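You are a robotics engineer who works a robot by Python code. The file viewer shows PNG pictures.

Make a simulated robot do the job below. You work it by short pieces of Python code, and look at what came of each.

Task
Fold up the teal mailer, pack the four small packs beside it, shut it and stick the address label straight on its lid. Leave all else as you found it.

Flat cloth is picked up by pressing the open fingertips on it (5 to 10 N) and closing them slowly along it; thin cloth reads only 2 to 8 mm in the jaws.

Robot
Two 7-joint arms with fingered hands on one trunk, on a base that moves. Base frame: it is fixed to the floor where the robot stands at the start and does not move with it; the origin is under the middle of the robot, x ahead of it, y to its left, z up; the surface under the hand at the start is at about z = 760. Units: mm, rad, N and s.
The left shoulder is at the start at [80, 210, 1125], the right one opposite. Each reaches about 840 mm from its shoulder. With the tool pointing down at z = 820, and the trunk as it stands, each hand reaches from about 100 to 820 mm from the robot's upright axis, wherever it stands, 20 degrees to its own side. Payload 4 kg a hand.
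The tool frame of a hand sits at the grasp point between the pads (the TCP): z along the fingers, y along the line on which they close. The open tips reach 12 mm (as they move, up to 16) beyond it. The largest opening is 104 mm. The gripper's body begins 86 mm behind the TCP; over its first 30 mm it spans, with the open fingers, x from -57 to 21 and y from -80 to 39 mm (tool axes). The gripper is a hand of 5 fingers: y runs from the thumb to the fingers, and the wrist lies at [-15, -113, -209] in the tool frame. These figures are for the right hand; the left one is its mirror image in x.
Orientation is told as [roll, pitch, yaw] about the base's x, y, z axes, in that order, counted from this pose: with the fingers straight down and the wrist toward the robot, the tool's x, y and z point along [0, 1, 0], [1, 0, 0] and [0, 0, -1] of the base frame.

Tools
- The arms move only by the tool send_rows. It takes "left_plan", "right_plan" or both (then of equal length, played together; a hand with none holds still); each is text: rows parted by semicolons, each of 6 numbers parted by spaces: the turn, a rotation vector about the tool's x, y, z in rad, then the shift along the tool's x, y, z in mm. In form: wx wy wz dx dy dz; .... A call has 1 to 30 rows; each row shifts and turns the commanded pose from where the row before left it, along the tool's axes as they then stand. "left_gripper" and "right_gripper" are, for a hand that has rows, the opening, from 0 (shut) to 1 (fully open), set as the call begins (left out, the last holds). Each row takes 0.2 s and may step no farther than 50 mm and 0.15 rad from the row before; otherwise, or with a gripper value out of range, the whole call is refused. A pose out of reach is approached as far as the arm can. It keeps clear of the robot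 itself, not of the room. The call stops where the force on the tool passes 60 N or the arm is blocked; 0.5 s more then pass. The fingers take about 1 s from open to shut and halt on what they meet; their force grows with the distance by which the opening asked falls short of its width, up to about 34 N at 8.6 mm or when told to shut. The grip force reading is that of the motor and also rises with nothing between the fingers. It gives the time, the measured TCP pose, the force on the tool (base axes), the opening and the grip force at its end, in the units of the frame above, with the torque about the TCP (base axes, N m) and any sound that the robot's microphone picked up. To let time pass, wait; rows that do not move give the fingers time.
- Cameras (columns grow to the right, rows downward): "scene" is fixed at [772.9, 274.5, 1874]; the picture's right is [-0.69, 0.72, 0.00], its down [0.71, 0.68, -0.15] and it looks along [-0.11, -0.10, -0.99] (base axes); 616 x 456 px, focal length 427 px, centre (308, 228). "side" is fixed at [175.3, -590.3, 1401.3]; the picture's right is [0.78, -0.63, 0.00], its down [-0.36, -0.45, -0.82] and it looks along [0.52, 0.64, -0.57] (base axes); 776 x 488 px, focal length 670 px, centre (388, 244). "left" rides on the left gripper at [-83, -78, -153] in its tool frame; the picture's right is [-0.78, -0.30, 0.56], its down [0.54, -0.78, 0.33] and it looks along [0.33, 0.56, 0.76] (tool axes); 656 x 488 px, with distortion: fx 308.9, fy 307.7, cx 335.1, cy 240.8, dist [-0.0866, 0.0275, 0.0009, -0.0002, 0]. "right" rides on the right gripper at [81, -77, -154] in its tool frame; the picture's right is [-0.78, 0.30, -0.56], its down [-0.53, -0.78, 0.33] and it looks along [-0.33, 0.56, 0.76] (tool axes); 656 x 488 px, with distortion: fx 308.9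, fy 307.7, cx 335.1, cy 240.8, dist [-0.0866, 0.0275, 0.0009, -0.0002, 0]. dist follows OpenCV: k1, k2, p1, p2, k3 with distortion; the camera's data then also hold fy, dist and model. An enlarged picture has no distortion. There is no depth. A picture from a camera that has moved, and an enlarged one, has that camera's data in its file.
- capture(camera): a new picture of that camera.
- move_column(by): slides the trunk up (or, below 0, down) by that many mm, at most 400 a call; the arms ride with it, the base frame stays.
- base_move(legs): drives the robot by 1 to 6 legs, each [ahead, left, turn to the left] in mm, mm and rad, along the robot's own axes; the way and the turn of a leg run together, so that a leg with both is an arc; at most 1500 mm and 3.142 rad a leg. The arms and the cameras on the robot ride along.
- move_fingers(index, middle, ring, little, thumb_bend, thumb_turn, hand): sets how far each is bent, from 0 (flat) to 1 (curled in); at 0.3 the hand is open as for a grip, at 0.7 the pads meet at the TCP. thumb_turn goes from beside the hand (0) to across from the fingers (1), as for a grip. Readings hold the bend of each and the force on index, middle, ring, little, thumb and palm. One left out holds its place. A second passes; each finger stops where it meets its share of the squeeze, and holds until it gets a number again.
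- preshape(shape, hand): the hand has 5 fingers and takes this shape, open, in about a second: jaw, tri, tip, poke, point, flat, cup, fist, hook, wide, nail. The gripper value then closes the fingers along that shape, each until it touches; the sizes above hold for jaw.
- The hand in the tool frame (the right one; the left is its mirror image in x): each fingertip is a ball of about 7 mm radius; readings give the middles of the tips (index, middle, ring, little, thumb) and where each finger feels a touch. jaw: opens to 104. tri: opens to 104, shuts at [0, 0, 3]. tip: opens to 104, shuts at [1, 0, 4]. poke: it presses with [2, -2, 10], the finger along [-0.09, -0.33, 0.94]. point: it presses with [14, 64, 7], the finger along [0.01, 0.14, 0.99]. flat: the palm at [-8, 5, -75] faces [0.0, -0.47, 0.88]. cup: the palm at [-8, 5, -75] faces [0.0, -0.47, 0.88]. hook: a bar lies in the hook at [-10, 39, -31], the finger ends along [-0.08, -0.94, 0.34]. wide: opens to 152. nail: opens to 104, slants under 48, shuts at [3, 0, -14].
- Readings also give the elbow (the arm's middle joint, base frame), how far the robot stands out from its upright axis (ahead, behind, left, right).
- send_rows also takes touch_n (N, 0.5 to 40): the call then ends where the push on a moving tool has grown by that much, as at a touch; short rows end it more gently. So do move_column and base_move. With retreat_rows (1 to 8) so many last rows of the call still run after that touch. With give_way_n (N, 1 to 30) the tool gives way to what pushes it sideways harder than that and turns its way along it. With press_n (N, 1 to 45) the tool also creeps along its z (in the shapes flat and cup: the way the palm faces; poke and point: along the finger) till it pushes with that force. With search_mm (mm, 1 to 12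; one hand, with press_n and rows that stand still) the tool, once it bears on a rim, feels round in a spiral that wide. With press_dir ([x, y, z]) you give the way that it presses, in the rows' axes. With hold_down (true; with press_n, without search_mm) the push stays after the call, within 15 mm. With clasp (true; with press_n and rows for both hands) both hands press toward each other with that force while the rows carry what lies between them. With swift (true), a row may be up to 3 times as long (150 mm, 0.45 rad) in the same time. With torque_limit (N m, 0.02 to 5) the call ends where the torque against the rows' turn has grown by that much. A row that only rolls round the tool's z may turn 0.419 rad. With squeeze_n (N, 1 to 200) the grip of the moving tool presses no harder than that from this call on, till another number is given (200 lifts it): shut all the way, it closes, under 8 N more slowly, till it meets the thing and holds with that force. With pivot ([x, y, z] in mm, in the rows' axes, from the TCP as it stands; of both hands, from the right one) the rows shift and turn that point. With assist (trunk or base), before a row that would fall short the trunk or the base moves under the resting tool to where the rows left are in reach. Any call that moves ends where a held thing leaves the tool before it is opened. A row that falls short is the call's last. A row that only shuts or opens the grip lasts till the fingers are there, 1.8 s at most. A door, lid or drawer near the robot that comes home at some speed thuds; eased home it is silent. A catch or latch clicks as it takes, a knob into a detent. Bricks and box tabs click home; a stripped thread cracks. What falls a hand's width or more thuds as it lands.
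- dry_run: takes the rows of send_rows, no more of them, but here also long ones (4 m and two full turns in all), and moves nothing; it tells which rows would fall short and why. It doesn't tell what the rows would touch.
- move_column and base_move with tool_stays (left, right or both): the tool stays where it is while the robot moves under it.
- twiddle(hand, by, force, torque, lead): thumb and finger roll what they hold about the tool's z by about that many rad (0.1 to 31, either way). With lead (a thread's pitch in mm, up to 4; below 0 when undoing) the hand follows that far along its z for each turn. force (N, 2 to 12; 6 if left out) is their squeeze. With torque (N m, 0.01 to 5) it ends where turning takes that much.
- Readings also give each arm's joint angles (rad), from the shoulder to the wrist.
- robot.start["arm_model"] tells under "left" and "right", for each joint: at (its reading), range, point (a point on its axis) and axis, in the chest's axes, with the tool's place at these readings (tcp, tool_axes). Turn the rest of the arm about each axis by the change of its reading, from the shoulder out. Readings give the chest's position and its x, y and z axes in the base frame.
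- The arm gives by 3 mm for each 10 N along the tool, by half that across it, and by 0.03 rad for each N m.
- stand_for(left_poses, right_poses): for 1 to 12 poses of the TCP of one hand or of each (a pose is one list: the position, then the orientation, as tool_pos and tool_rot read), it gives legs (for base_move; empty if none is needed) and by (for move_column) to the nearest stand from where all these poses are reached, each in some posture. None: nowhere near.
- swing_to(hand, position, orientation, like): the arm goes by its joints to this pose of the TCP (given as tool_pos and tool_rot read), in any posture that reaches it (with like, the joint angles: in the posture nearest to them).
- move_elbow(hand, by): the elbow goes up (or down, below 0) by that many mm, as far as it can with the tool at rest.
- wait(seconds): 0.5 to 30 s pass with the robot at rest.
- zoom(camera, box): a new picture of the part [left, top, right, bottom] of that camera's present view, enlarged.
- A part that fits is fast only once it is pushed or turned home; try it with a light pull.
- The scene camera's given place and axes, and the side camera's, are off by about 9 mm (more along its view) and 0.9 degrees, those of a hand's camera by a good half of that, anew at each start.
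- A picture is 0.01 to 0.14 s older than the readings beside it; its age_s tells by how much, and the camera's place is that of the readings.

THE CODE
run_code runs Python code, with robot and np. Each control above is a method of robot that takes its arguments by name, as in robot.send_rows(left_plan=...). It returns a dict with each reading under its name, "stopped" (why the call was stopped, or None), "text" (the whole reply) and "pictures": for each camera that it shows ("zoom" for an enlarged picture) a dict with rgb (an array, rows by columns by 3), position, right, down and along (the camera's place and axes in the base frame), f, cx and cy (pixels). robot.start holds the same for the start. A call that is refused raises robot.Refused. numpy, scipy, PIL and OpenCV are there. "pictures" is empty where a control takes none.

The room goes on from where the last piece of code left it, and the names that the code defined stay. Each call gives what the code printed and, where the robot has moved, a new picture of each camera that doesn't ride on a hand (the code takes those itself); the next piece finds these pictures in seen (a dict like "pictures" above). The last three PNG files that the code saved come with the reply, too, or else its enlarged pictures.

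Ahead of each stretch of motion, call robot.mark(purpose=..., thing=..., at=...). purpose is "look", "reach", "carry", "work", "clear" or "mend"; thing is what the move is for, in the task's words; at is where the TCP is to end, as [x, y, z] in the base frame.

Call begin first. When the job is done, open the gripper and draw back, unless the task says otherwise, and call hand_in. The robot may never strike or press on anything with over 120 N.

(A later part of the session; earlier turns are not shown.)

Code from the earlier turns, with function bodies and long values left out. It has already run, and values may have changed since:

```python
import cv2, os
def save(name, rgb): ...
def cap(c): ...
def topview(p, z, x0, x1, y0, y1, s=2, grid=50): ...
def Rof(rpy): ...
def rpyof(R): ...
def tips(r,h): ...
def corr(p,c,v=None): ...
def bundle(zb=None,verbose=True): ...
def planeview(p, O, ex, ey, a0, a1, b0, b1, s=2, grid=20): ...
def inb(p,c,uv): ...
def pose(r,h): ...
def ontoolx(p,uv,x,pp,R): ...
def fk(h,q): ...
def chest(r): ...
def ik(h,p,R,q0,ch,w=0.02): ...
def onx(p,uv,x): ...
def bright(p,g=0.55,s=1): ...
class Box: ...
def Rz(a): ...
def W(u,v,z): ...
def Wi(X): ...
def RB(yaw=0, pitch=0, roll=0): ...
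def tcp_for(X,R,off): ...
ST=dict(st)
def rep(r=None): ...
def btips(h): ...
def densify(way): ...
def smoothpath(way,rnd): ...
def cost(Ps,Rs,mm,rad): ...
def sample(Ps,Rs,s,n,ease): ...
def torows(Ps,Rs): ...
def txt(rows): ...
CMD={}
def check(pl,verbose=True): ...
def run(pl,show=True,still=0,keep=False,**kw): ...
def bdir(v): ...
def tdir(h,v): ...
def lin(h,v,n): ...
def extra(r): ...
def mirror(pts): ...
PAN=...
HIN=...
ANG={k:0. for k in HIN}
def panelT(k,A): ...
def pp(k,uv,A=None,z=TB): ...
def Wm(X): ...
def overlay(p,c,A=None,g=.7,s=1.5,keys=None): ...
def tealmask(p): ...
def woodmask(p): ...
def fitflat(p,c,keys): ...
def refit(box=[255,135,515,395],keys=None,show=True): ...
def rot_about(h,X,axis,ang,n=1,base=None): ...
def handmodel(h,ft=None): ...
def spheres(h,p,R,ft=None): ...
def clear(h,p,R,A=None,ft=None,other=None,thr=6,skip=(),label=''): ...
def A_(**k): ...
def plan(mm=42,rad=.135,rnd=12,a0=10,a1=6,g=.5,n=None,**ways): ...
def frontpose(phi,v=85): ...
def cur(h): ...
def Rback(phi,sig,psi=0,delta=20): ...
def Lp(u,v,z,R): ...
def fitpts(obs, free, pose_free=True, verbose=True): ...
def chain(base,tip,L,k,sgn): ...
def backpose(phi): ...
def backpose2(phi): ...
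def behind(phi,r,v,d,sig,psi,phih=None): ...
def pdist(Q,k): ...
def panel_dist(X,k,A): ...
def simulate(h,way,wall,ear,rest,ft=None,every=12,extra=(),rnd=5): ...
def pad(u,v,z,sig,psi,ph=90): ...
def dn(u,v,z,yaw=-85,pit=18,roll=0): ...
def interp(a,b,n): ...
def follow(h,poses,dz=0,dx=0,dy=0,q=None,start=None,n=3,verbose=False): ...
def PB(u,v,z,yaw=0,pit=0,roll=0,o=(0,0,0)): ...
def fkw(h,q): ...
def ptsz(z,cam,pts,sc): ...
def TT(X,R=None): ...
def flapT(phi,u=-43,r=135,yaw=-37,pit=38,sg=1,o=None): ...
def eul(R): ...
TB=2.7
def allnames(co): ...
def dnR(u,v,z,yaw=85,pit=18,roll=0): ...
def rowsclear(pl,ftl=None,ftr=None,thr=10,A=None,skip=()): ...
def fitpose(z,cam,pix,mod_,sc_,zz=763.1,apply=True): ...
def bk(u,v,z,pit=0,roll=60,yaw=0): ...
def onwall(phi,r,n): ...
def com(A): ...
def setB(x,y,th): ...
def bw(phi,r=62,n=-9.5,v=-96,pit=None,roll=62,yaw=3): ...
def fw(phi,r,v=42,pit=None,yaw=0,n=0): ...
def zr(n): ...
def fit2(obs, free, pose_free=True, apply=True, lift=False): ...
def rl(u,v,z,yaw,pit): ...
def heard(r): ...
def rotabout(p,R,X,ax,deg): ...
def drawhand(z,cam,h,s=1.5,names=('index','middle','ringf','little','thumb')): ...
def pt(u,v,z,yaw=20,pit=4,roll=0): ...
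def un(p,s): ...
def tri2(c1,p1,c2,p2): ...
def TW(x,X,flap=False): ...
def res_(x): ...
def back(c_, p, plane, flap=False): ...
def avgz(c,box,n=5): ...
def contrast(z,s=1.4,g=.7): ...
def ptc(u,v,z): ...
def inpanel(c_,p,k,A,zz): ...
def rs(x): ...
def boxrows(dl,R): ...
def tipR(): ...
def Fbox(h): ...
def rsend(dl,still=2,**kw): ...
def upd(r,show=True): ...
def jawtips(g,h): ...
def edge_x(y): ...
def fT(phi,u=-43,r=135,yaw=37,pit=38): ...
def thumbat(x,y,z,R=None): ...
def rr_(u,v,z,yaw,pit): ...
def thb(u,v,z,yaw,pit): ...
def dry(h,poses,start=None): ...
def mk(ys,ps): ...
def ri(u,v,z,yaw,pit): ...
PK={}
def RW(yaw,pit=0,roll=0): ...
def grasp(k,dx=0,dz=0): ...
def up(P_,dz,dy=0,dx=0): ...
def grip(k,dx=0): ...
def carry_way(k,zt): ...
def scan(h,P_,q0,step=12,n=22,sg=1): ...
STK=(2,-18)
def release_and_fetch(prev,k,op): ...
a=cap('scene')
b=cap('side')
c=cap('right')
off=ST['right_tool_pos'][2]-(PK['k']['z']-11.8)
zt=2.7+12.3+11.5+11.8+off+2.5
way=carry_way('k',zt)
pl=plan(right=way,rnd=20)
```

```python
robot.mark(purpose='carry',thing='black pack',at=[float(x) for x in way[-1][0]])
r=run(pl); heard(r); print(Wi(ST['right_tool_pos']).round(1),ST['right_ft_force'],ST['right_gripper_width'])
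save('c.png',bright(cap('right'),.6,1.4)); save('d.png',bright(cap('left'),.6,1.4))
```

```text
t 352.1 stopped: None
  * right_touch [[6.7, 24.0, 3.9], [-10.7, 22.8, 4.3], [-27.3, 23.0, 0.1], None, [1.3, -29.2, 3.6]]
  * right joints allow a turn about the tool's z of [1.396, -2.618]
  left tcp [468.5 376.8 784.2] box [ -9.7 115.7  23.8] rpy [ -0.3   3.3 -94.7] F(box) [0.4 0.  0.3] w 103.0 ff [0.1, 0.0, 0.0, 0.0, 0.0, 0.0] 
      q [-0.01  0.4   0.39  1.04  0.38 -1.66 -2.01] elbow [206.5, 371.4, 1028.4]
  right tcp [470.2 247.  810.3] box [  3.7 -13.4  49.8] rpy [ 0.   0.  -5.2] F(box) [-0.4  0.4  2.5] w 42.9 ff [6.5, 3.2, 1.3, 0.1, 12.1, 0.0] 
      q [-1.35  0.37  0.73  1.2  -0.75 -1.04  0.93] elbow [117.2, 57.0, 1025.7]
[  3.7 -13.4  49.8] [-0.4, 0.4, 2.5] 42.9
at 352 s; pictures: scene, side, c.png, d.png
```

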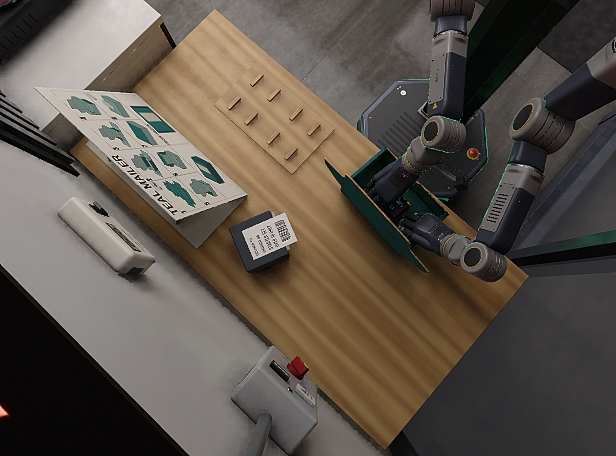

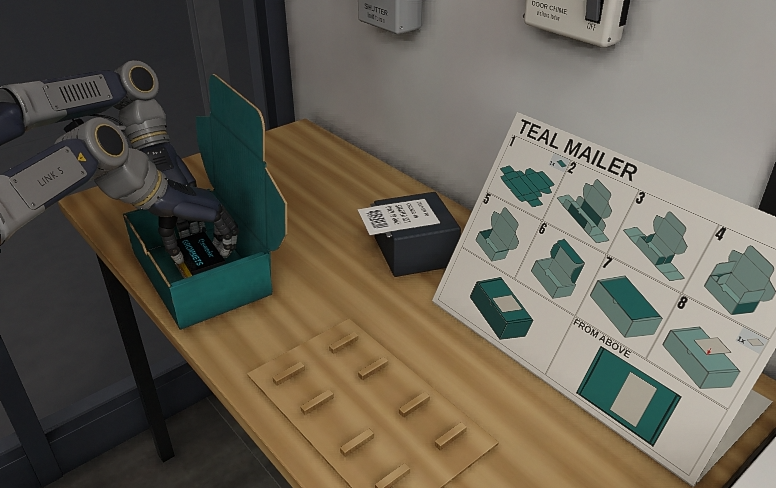

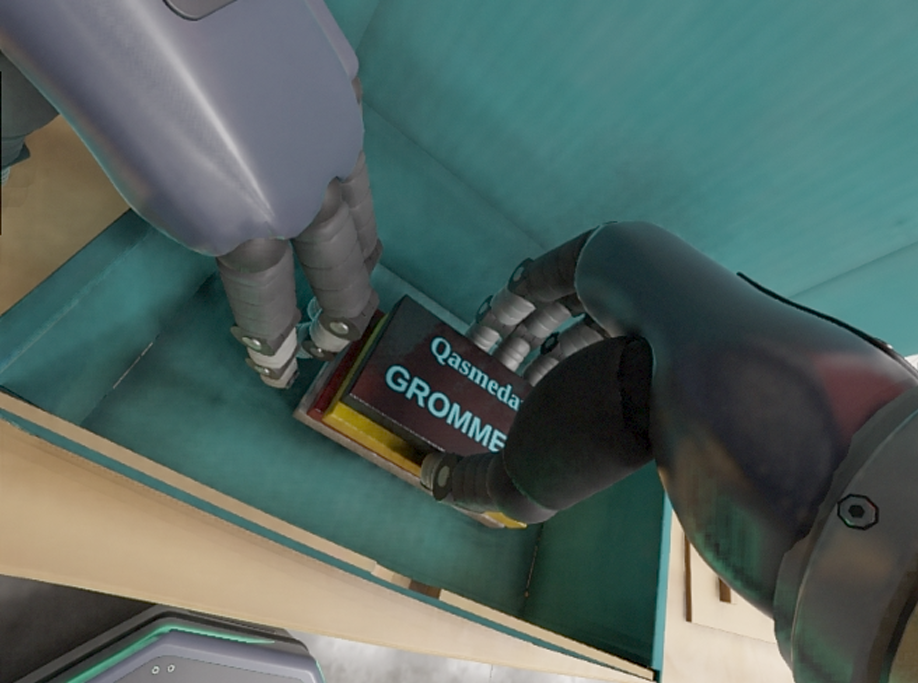

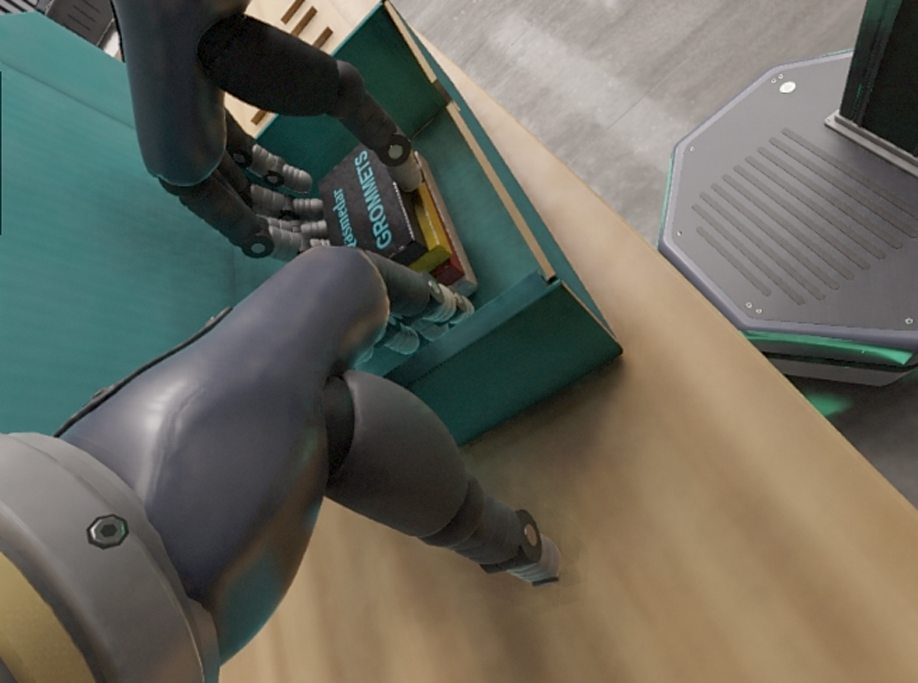

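```python
z1=avgz('side',[100,50,340,340],4); z2=avgz('scene',[310,130,460,290],4)
print(z1['rgb'].shape,z2['rgb'].shape)
save('a.png',overlay(z1,'side',g=.6,s=1.6)); save('b.png',overlay(z2,'scene',g=.6,s=1.6))
```

```text
(488, 776, 3) (456, 616, 3)
at 352 s; pictures: a.png, b.png
```

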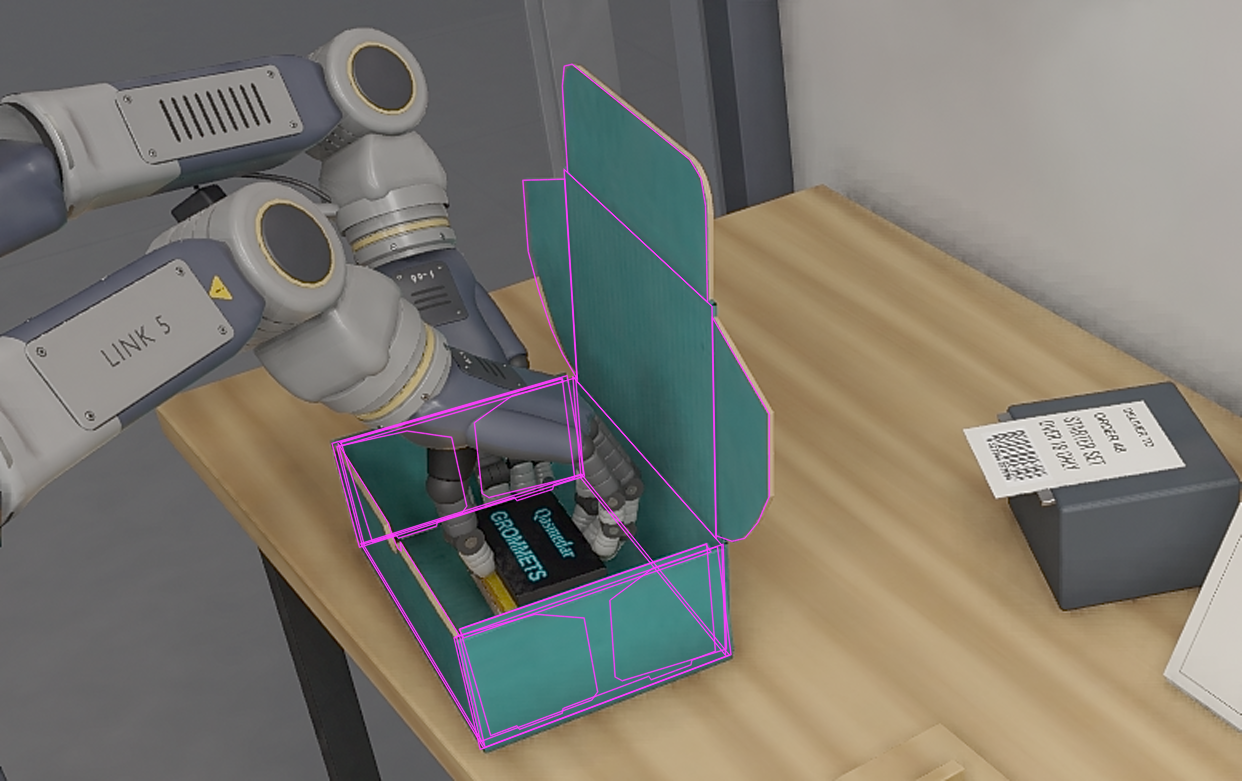

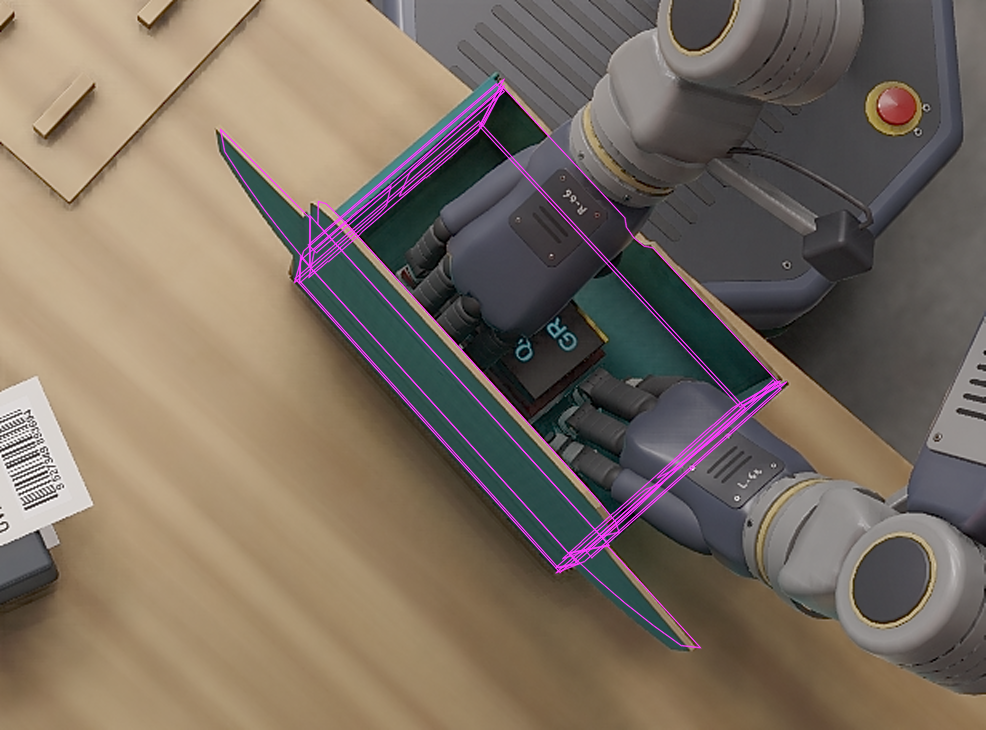

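```python
def Lp(a,v,n,A=None): return Wm(pp('lid',[(146+a,v)],A,z=TB/2+n))[0]
def flap_pose(h,th,d,a,op,yaw,roll,r=8.35,A=None,pit=0):
    s=-1 if h=='right' else 1; t=np.radians(th)
    X=Lp(a,s*(102.5+d*np.cos(t)+r*np.sin(t)),d*np.sin(t)-r*np.cos(t),A)
    R=RB(-s*yaw,pit,-s*roll); o=jawtips(op,h)[4]+[0,-1,-2.5]
    return (X-R@o,R)
op=0.46; aF=68
arc=[flap_pose('right',th,49,aF,op,15,72,pit=-5) for th in (0,15,30,45,60,75,90,105,122)]
pre=flap_pose('right',0,52,aF,op,15,72,r=24,pit=-5)
for P_ in [pre]+arc: print(Wi(P_[0]).round(), P_[0].round())
way=[PB(STK[0],STK[1]+2,80,0,0),PB(0,STK[1]-30,116,0,0,6),PB(8,-165,128,3,0,30),PB(70,-216,140,10,-3,58),PB(128,-196,143,15,-5,72),pre]
print(follow('right',way+arc,verbose=True))
ftr=jawtips(op,'right')
pl=plan(right=way+arc,rnd=18); 
rowsclear(pl,ftr=ftr,thr=8)
```

```text
[ 140. -146.  138.] [594. 103. 899.]
[ 124. -143.  140.] [578. 107. 900.]
[ 111. -144.  141.] [565. 108. 901.]
[  98. -141.  142.] [553. 112. 903.]
[  87. -135.  143.] [542. 119. 904.]
[  78. -126.  144.] [534. 128. 905.]
[  71. -115.  145.] [528. 140. 905.]
[  67. -102.  145.] [525. 153. 906.]
[ 66. -89. 145.] [526. 166. 906.]
[ 70. -75. 145.] [531. 180. 905.]
(0, 242, 1, np.float64(0.57)) [-1.3   0.36  0.63  1.29 -0.7  -1.14  0.89] [ 122.   50. 1027.] [ 354.  240. 1050.]
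(0, 222, 1, np.float64(0.6)) [-1.27  0.22  0.61  1.55 -0.51 -1.19  0.82] [ 112.   11. 1017.] [ 347.  187. 1083.]
(0, 117, 4, np.float64(0.78)) [-1.09 -0.23  0.83  1.79  0.42 -0.86  0.42] [  58. -105. 1024.] [ 343.  -17. 1062.]
(0, 13, 6, np.float64(0.54)) [-0.45  0.32  1.08  1.28  0.83 -1.47 -0.41] [ 177.   13. 1025.] [ 426. -154. 1004.]
(0, 13, 6, np.float64(0.48)) [-0.1   0.61  0.97  0.75  0.73 -1.52 -0.51] [ 269.   -7. 1061.] [ 505. -165.  964.]
(0, 9, 6, np.float64(0.61)) [-0.2   0.63  0.96  0.7   0.76 -1.4  -0.5 ] [ 269.    9. 1063.] [ 521. -116.  959.]
(0, 15, 6, np.float64(0.59)) [-0.26  0.57  0.97  0.8   0.81 -1.42 -0.47] [ 250.   15. 1054.] [ 506. -112.  960.]
(0, 17, 6, np.float64(0.58)) [-0.31  0.51  0.96  0.88  0.85 -1.43 -0.44] [ 235.   17. 1046.] [ 493. -111.  961.]
(0, 18, 6, np.float64(0.58)) [-0.35  0.46  0.96  0.95  0.9  -1.42 -0.41] [ 219.   18. 1040.] [ 481. -107.  963.]
(0, 19, 6, np.float64(0.6)) [-0.41  0.41  0.95  1.01  0.95 -1.41 -0.38] [ 203.   19. 1034.] [ 470. -100.  964.]
(0, 19, 6, np.float64(0.63)) [-0.46  0.37  0.94  1.05  1.   -1.38 -0.36] [ 189.   18. 1029.] [462. -91. 965.]
(0, 18, 6, np.float64(0.67)) [-0.51  0.34  0.93  1.09  1.04 -1.34 -0.33] [ 177.   17. 1026.] [456. -79. 965.]
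(0, 17, 6, np.float64(0.71)) [-0.55  0.32  0.92  1.1   1.06 -1.3  -0.32] [ 170.   17. 1024.] [453. -66. 966.]
(0, 18, 6, np.float64(0.75)) [-0.58  0.31  0.9   1.1   1.08 -1.26 -0.3 ] [ 167.   18. 1024.] [454. -53. 966.]
(0, 21, 6, np.float64(0.78)) [-0.6   0.33  0.89  1.09  1.08 -1.22 -0.3 ] [ 170.   21. 1025.] [458. -40. 965.]
([(0, 242, 1, np.float64(0.57)), (0, 222, 1, np.float64(0.6)), (0, 117, 4, np.float64(0.78)), (0, 13, 6, np.float64(0.54)), (0, 13, 6, np.float64(0.48)), (0, 9, 6, np.float64(0.61)), (0, 15, 6, np.float64(0.59)), (0, 17, 6, np.float64(0.58)), (0, 18, 6, np.float64(0.58)), (0, 19, 6, np.float64(0.6)), (0, 19, 6, np.float64(0.63)), (0, 18, 6, np.float64(0.67)), (0, 17, 6, np.float64(0.71)), (0, 18, 6, np.float64(0.75)), (0, 21, 6, np.float64(0.78))], array([-0.6 ,  0.33,  0.89,  1.09,  1.08, -1.22, -0.3 ]))
0 r [  4. -13.  49.] hands 48 (index-ringf) {}
1 r [  3. -16.  64.] hands 52 (index-ringf) {}
2 r [  1. -30.  94.] hands 70 (index_tip-ringf) {}
3 r [  1. -64. 117.] hands 109 (index_tip-ringf) {}
4 r [   4. -101.  121.] hands 145 (index_tip-ringf) {}
5 r [   6. -138.  125.] hands 182 (index_tip-ringf) {}
6 r [  14. -168.  129.] hands 211 (index_tip-ringf) {}
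7 r [  30. -183.  132.] hands 228 (index_tip-ringf) {}
8 r [  46. -196.  135.] hands 244 (index_tip-ringf) {}
9 r [  63. -209.  139.] hands 260 (index_tip-ringf) {}
10 r [  88. -210.  141.] hands 267 (thumb_tip-ringf) {}
11 r [ 119. -197.  142.] hands 263 (thumb_tip-ringf) {}
12 r [ 134. -159.  140.] hands 233 (thumb_tip-ringf) {}
13 r [ 101. -138.  142.] hands 205 (thumb_tip-ringf) {'thumb/dR': 4, 'thumb_tip/dR': 5}
14 r [  75. -116.  144.] hands 180 (middle_tip-little) {}
15 r [ 69. -96. 145.] hands 160 (middle_tip-little) {'index_tip/lid': 5, 'middle_tip/lid': 6, 'palm/dR': -3}
16 r [ 69. -83. 145.] hands 149 (middle_tip-little) {'index_tip/lid': 5, 'middle_tip/lid': 6, 'palm/dR': -4}
17 r [ 70. -75. 145.] hands 142 (middle_tip-little) {'index_tip/lid': 6, 'middle_tip/lid': 7, 'palm/dR': -10}
at 352 s; pictures: none, as the robot has not moved
```

```python
robot.mark(purpose='clear',thing='black pack',at=[float(x) for x in PB(0,STK[1]-30,116)[0]])
r=robot.send_rows(right_plan=zr(1),right_gripper=0.6); CMD.clear(); upd(r,False); heard(r); print(Wi(ST['right_tool_pos']).round(1),ST['right_ft_force'],ST['right_gripper_width'])
pre=flap_pose('right',0,50,aF,0.6,15,72,r=18,pit=-5)
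way=[PB(STK[0]+1,STK[1]+3,82,0,0),PB(0,STK[1]-30,116,0,0,6),PB(8,-165,128,3,0,30),PB(70,-214,140,10,-3,58),PB(136,-194,141,15,-5,72),pre]
pl=plan(right=way,rnd=20); t_=robot.dry_run(right_plan=txt(torows(*pl['right'])))['text']; print(t_[:60])
rowsclear(pl,ftr=jawtips(.6,'right'),thr=12)
if t_.startswith('every row'):
    robot.mark(purpose='reach',thing='right dust flap of the mailer',at=[float(x) for x in pre[0]])
    r=run(pl); heard(r); print('target',Wi(pre[0]).round(1))
    save('c.png',overlay(cap('right'),'right',g=.6,s=1.4)); save('d.png',bright(cap('left'),.6,1.4))
```

```text
[  4.9 -15.4  49.8] [1.2, 0.8, 0.9] 64.5
every row is in reach
right fingertips at the last pose, as 
0 r [  5. -15.  50.] hands 51 (index-little) {'middle/back': 11, 'ringf/back': 12, 'middle/lid': 10, 'ringf/lid': 11}
1 r [  4. -17.  64.] hands 55 (index-ringf) {}
2 r [  2. -28.  93.] hands 69 (index_tip-ringf) {}
3 r [  1. -60. 116.] hands 107 (index_tip-ringf) {}
4 r [  3. -97. 121.] hands 142 (index_tip-ringf) {}
5 r [   6. -133.  125.] hands 177 (index_tip-ringf) {}
6 r [  12. -163.  128.] hands 207 (index_tip-ringf) {}
7 r [  26. -179.  131.] hands 224 (index_tip-ringf) {'index/dR': 6, 'index_tip/dR': 11}
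8 r [  42. -192.  135.] hands 239 (index_tip-ringf) {'index/dR': 8, 'index_tip/dR': 5}
9 r [  58. -204.  138.] hands 255 (index_tip-ringf) {}
10 r [  80. -210.  140.] hands 266 (index_tip-ringf) {}
11 r [ 112. -201.  141.] hands 264 (thumb_tip-ringf) {}
12 r [ 135. -180.  140.] hands 252 (thumb_tip-ringf) {}
13 r [ 139. -161.  139.] hands 235 (thumb_tip-ringf) {'thumb/dR': 9, 'thumb_tip/dR': 7}
14 r [ 140. -149.  138.] hands 225 (thumb_tip-ringf) {'thumb/dR': 8, 'thumb_tip/dR': 8}
15 r [ 141. -142.  138.] hands 219 (thumb_tip-ringf) {'thumb/dR': 8, 'thumb_tip/dR': 9}
t 357.9 stopped: None
  * right joints allow a turn about the tool's z of [1.745, -0.524]
  left tcp [468.7 376.3 784.1] box [ -9.4 115.2  23.6] rpy [ -0.3   3.3 -94.7] F(box) [-1.3 -0.5  0.7] w 103.0 ff [0.0, 0.0, 0.1, 0.0, 0.1, 0.1] 
      q [-0.01  0.39  0.39  1.04  0.38 -1.66 -2.  ] elbow [206.8, 371.1, 1028.6]
  right tcp [593.9 107.7 899.6] box [ 139.4 -141.1  139.2] rpy [71.7  4.7  9.7] F(box) [-0.8  0.3 -0.5] w 64.5 ff [0.1, 0.0, 0.0, 0.0, 0.1, 0.0] 
      q [-0.25  0.64  1.08  0.74  0.7  -1.43 -0.52] elbow [271.7, 20.2, 1068.4]
target [ 140.5 -142.   138. ]
at 358 s; pictures: scene, side, c.png, d.png
```

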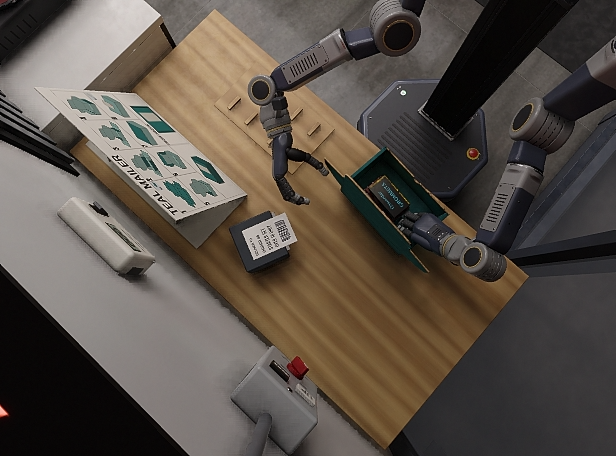

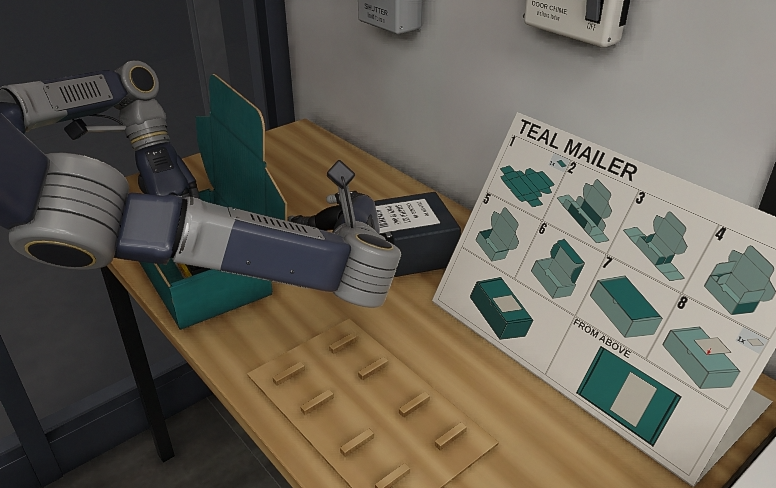

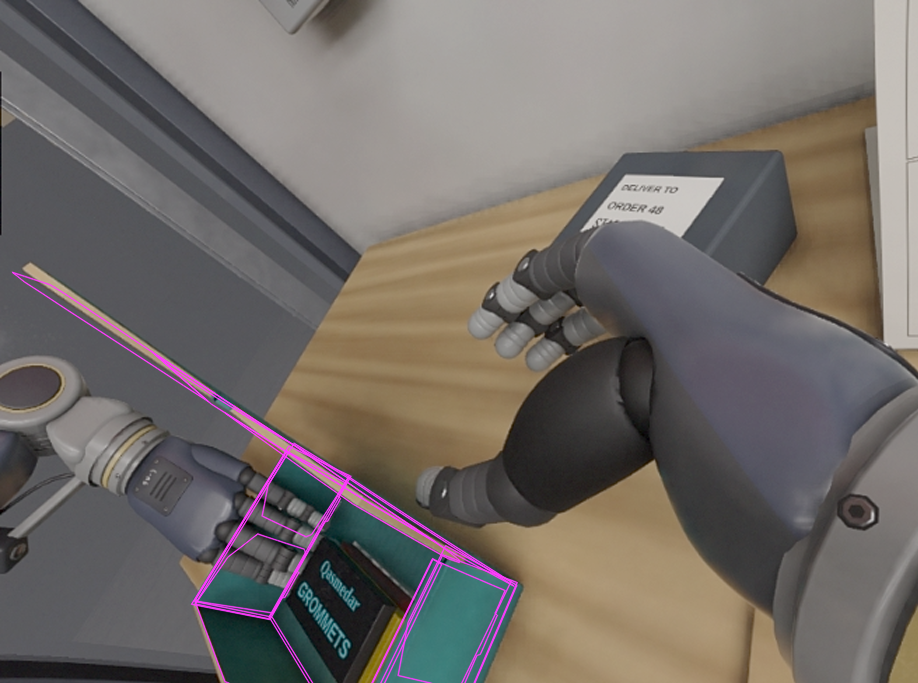

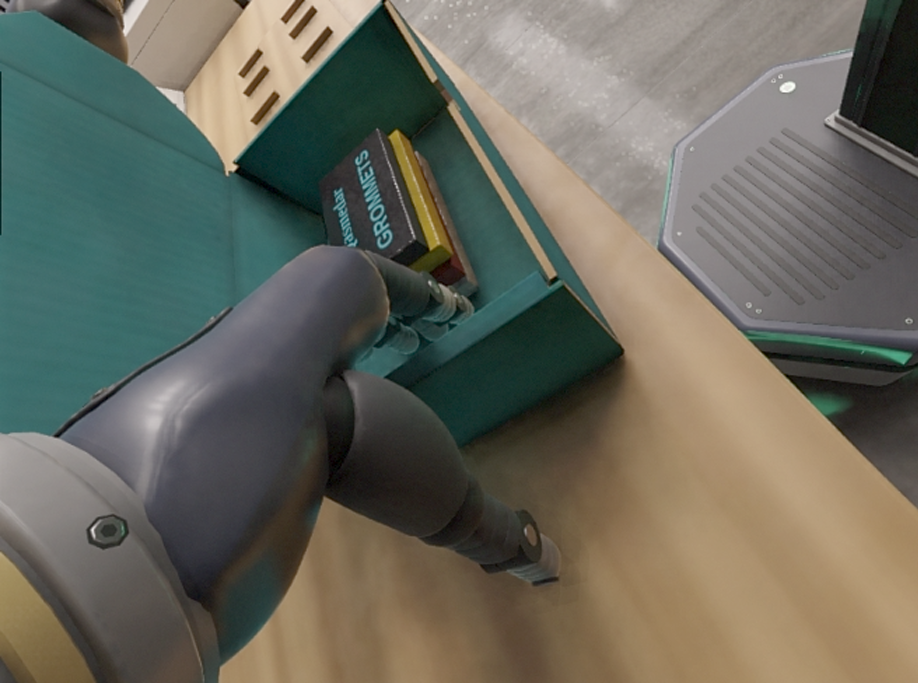

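```python
robot.mark(purpose='work',thing='mailer (hold its floor down)',at=[float(x) for x in ST['left_tool_pos']-np.array([0,0,8])])
r=robot.send_rows(left_plan=zr(5),press_n=11,hold_down=True); CMD.clear(); upd(r,False); heard(r)
print(r['stopped'],btips('left'),Fbox('left').round(1),ST['left_finger forces'])
arc=[flap_pose('right',th,49,aF,0.46,15,72,pit=-5) for th in (0,15,30,45,60,75,90,105,122)]
pl=plan(right=arc,mm=13,rnd=5,a0=8,a1=7); print(len(pl['right'][0]))
if Fbox('left')[2]>7:
    robot.mark(purpose='work',thing='right dust flap of the mailer',at=[float(x) for x in arc[-1][0]])
    r=run(pl,right_gripper=0.46,still=2); heard(r); print(Fbox('right').round(2),btips('right'))
    z2=avgz('scene',[290,110,450,290],3)
    save('c.png',overlay(cap('right'),'right',A=dict(ANG,dR=122),g=.6,s=1.4)); save('d.png',bright(cap('left'),.6,1.4)); save('b.png',overlay(z2,'scene',A=dict(ANG,dR=122),g=.6,s=1.6))
```

```text
None [[-16.8  57.8  11.5]
 [ -0.1  55.4  11.5]
 [ 17.7  56.1  14.3]
 [ 31.7  57.5  34.2]
 [-11.2 173.3  17. ]] [-0.3  0.4  5.1] [0.0, 9.8, 0.0, 0.0, 0.1, 0.0]
11
at 359 s; pictures: scene, side
```

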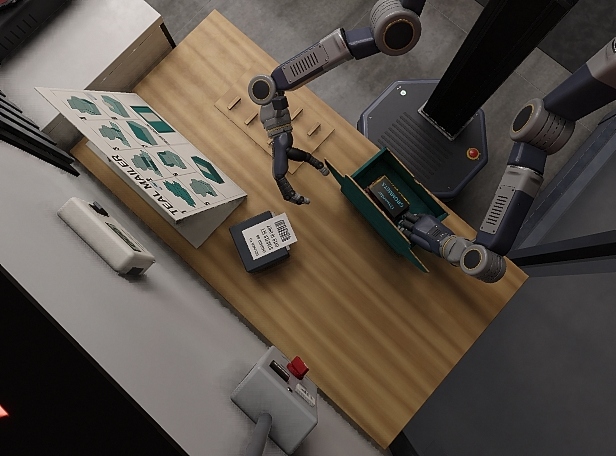

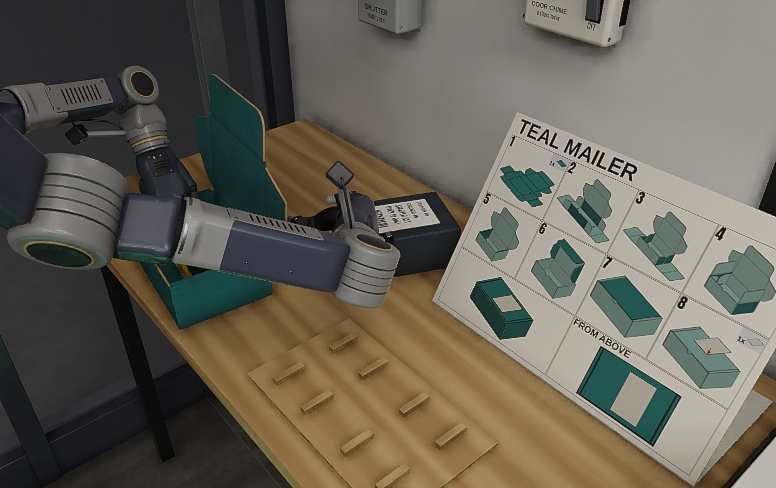

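```python
robot.mark(purpose='work',thing='right dust flap of the mailer',at=[float(x) for x in arc[-1][0]])
r=run(pl,right_gripper=0.46,still=2); heard(r); print(Fbox('right').round(2),btips('right'))
z2=avgz('scene',[290,110,450,290],3)
save('c.png',overlay(cap('right'),'right',A=dict(ANG,dR=122),g=.6,s=1.4)); save('d.png',bright(cap('left'),.6,1.4)); save('b.png',overlay(z2,'scene',A=dict(ANG,dR=122),g=.6,s=1.6))
```

```text
t 361.9 stopped: None
  * left_mean force [-4.72, -0.03, 11.15]
  * left_still pressing with 11
  * left_touch [None, [10.0, 62.9, 10.5], None, None, None]
  * right_mean force [3.46, -2.29, 1.14]
  * right_touch [None, None, None, None, [-5.3, -39.0, 5.0]]
  * right joints allow a turn about the tool's z of [2.269, -0.873]
  left tcp [467.1 374.6 775.7] box [-10.9 113.4  15.3] rpy [ -0.1   1.8 -95.2] F(box) [-3.1 -1.5 10.9] w 103.4 ff [0.1, 10.2, 0.1, 0.0, 0.0, 0.0] 
      q [ 0.01  0.41  0.4   0.98  0.39 -1.64 -2.05] elbow [214.5, 376.8, 1031.6]
  right tcp [530.9 177.3 907.4] box [ 70.4 -77.4 146.9] rpy [72.2  5.   9.9] F(box) [ 3.  -1.4  0.4] w 48.2 ff [0.0, 0.1, 0.0, 0.1, 3.8, 0.0] 
      q [-0.76  0.42  1.23  1.1   0.91 -1.33 -0.36] elbow [179.2, 56.5, 1038.9]
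[ 3.65 -1.97  1.14] [[ 99.3 -64.  148.9]
 [ 99.4 -68.9 132.5]
 [100.7 -78.1 118.6]
 [107.3 -92.4 108.4]
 [ 38.9 -84.  149.2]]
at 362 s; pictures: scene, side, c.png, d.png, b.png
```

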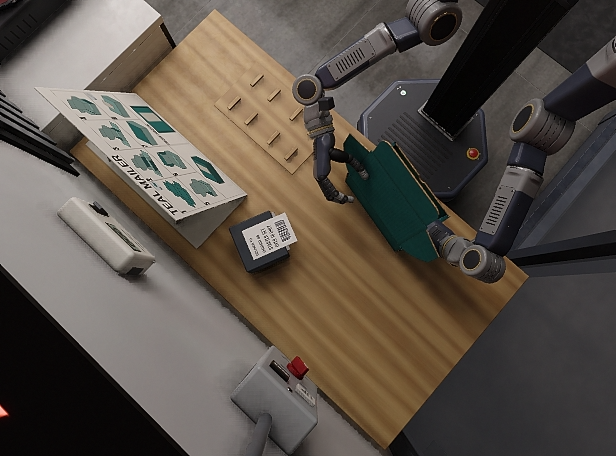

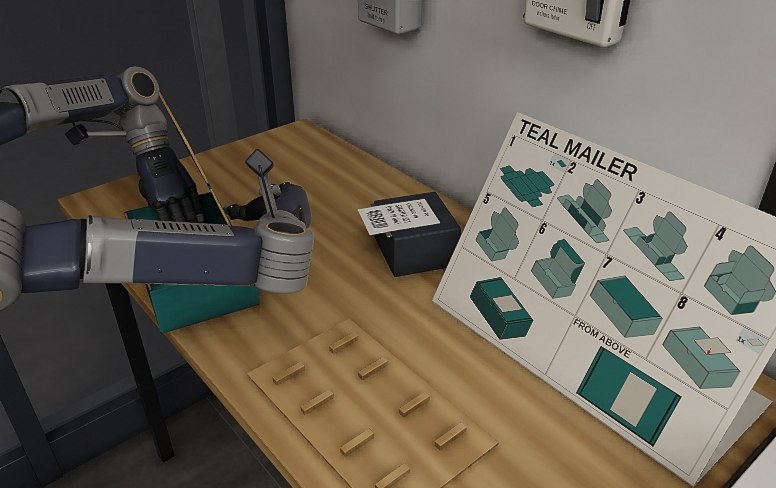

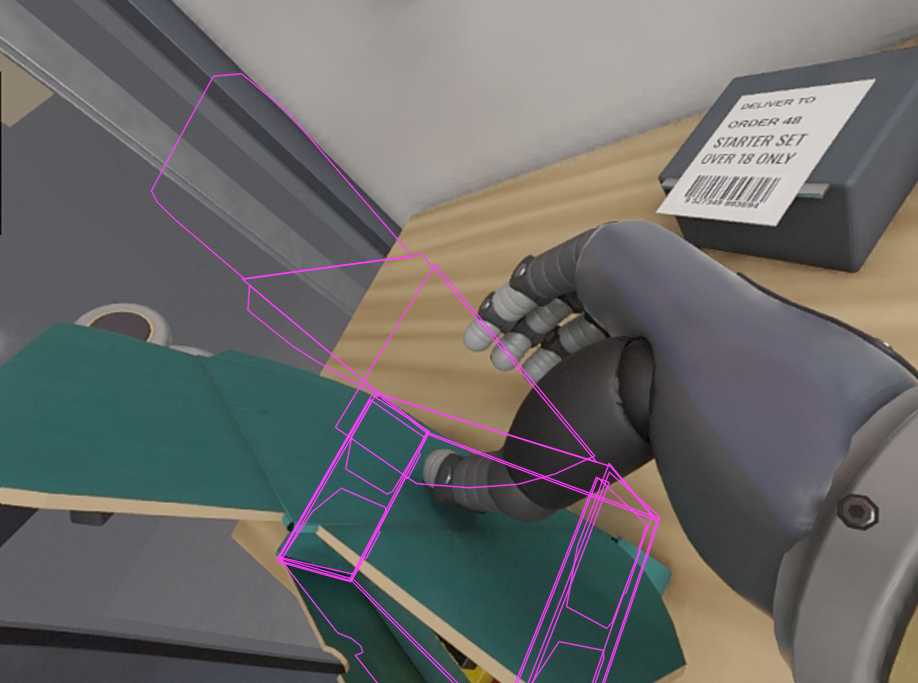

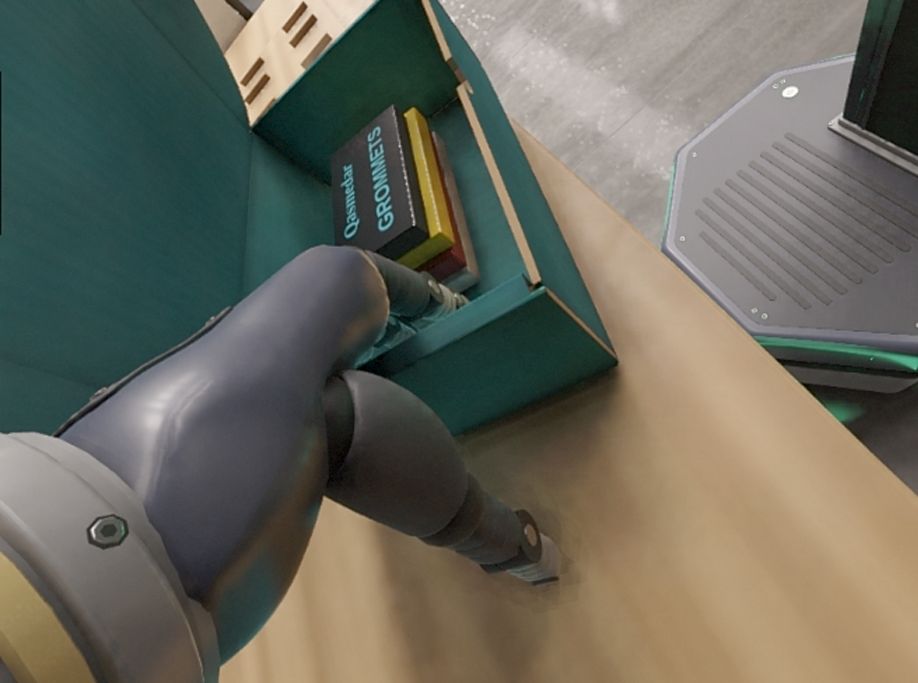

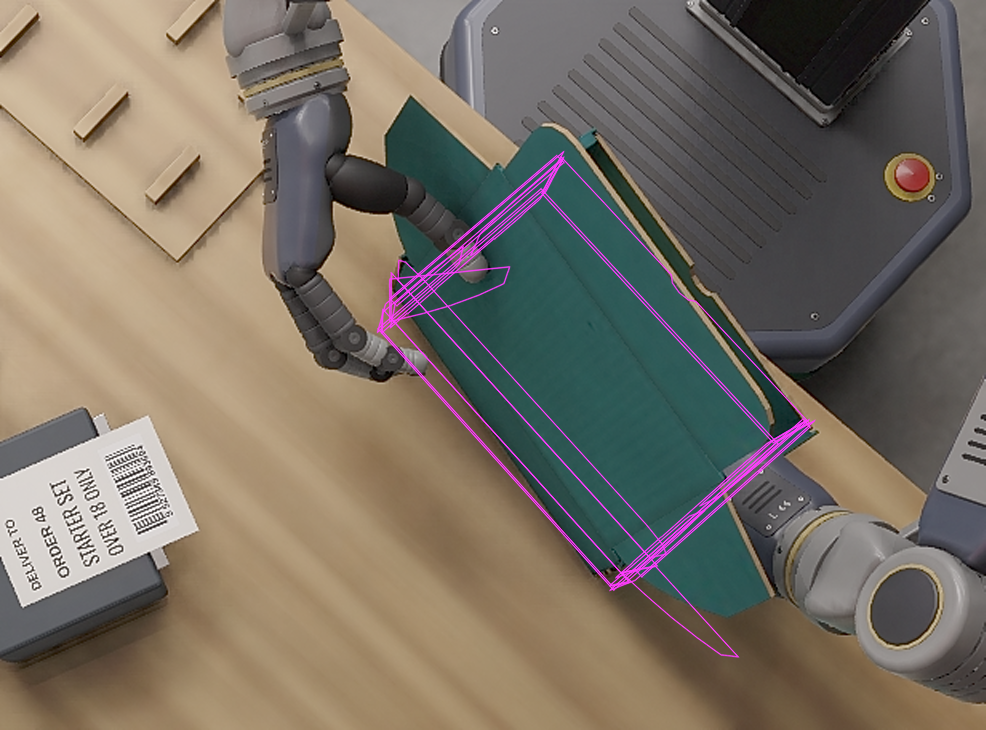

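```python
z1=avgz('side',[90,60,330,345],4); z2=avgz('scene',[320,120,470,280],4); zl=cap('left'); zr_=cap('right')
save('a.png',bright(z1,.6,1.6)); save('b.png',bright(z2,.6,1.6)); save('c.png',bright(zr_,.6,1.6))
```

```text
at 362 s; pictures: a.png, b.png, c.png
```

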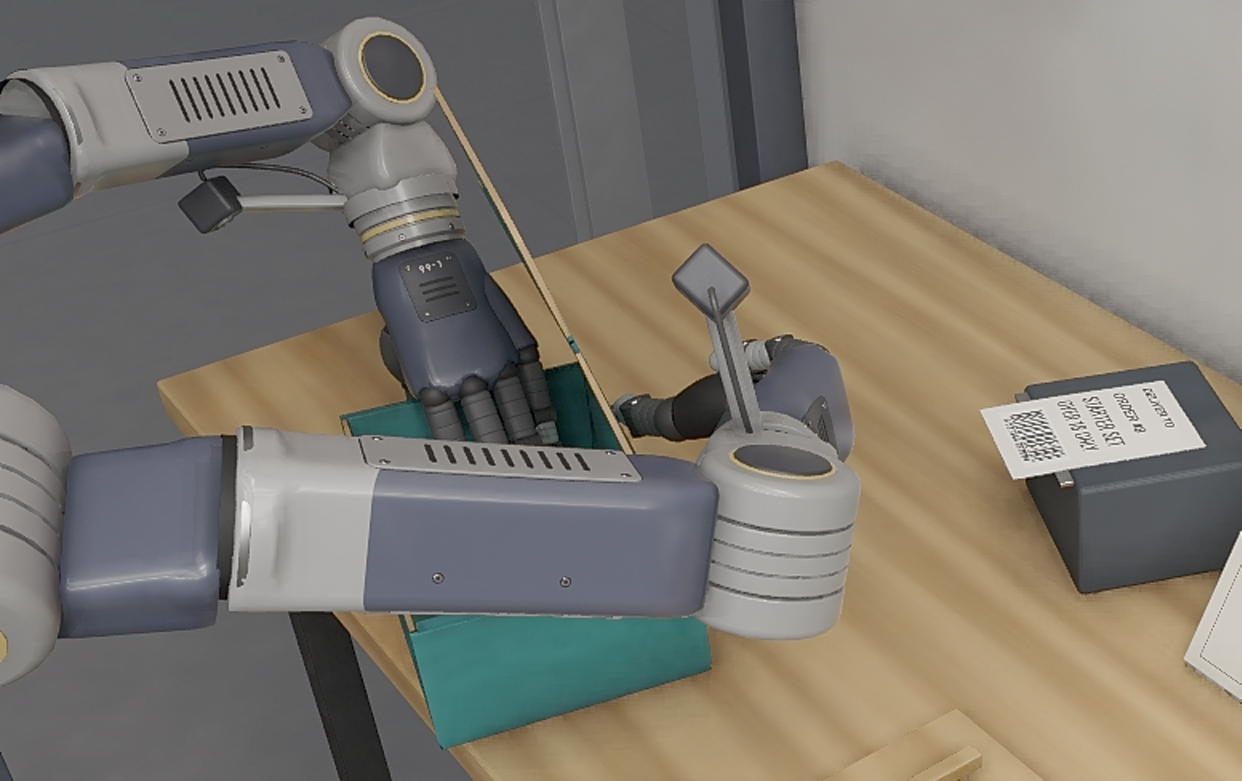

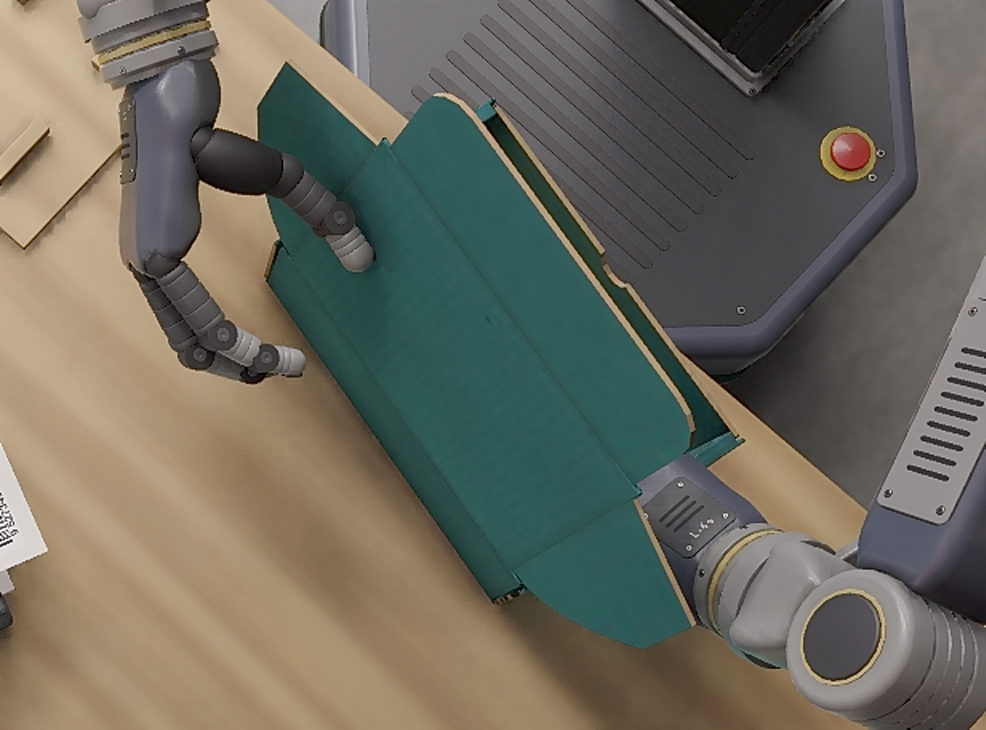

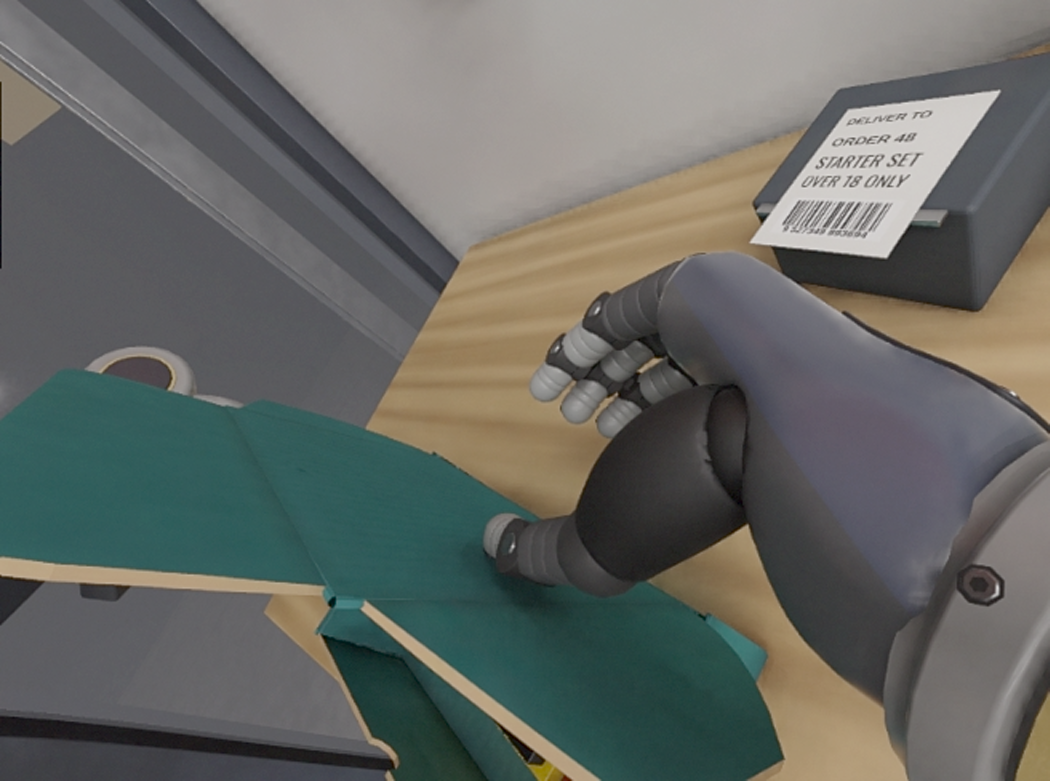

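```python
c1=corr(z1,'side'); c2=corr(z2,'scene')
obs=[(c2,(287,63),1.6,'dR',(256,-168),0),(c2,(258,106),1.6,'dR',(208.5,-168),0),(c2,(385,141),1.6,'lid',(286,-102.5),0),(c2,(640,493),1.6,'lid',(286,102.5),0),
(c2,(693,625),1.6,'dL',(256,168),0),(c2,(642,649),1.6,'dL',(208.5,168),0),(c2,(493,105),1.6,'front',(-146.3,-110),TB/2),(c2,(738,437),1.6,'front',(-146.3,110),TB/2),
(c1,(441,748),1.6,'oR',(-73,-112.5),0),(c1,(711,668),1.6,'oR',(73,-112.5),0),(c1,(574,343),1.6,'lid',(286,-102.5),TB/2),(c2,(289,255),1.6,'back',(146,-105),0),(c2,(516,573),1.6,'back',(146,105),0)]
fit2(obs,['back','lid','dR','dL'])
save('a.png',overlay(z1,'side',g=.6,s=1.6)); save('b.png',overlay(z2,'scene',g=.6,s=1.6)); save('c.png',overlay(zl,'left',g=.6,s=1.6))
clear('left',*pose(ST,'left'),thr=15); clear('right',*pose(ST,'right'),thr=15)
print(W(-73,-113,0),edge_x(W(-73,-113,0)[1]))
```

```text
pose [456.  257.1 -12. ] {'back': np.float64(92.8), 'lid': np.float64(13.1), 'dR': np.float64(1.2), 'dL': np.float64(-0.3)} res [1.1 0.4 1.3 0.7 1.1 1.  1.4 1.3 0.9 1.2 1.4 0.1 1. ]
 hands 147 (little-middle_tip) {'index/base': 7, 'index_tip/base': 0, 'middle/base': 7, 'middle_tip/base': 1, 'ringf/base': 9, 'ringf_tip/base': 3, 'palm/lid': 14, 'palm/efL': 14, 'little/ebL': 12, 'palm/dL': 11, 'ring/dL': 9, 'wrist/dL': 11, 'palm/oL': 7, 'little/oL': 11, 'palm/sL': 4, 'index/sL': 13, 'ringf/sL': 12, 'little/sL': 5, 'palm/iL': 4, 'index/iL': 13, 'ringf/iL': 12, 'little/iL': 5, 'index/table': 9, 'index_tip/table': 3, 'middle/table': 10, 'middle_tip/table': 4, 'ringf/table': 12, 'ringf_tip/table': 6, 'thumb/table': 15, 'thumb_tip/table': 6}
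 hands 147 (middle_tip-little) {'thumb/lid': 3, 'thumb_tip/lid': 2, 'thumb/dR': 4}
[361.13 161.76 760.45] 374.39081858500833
at 362 s; pictures: a.png, b.png, c.png
```

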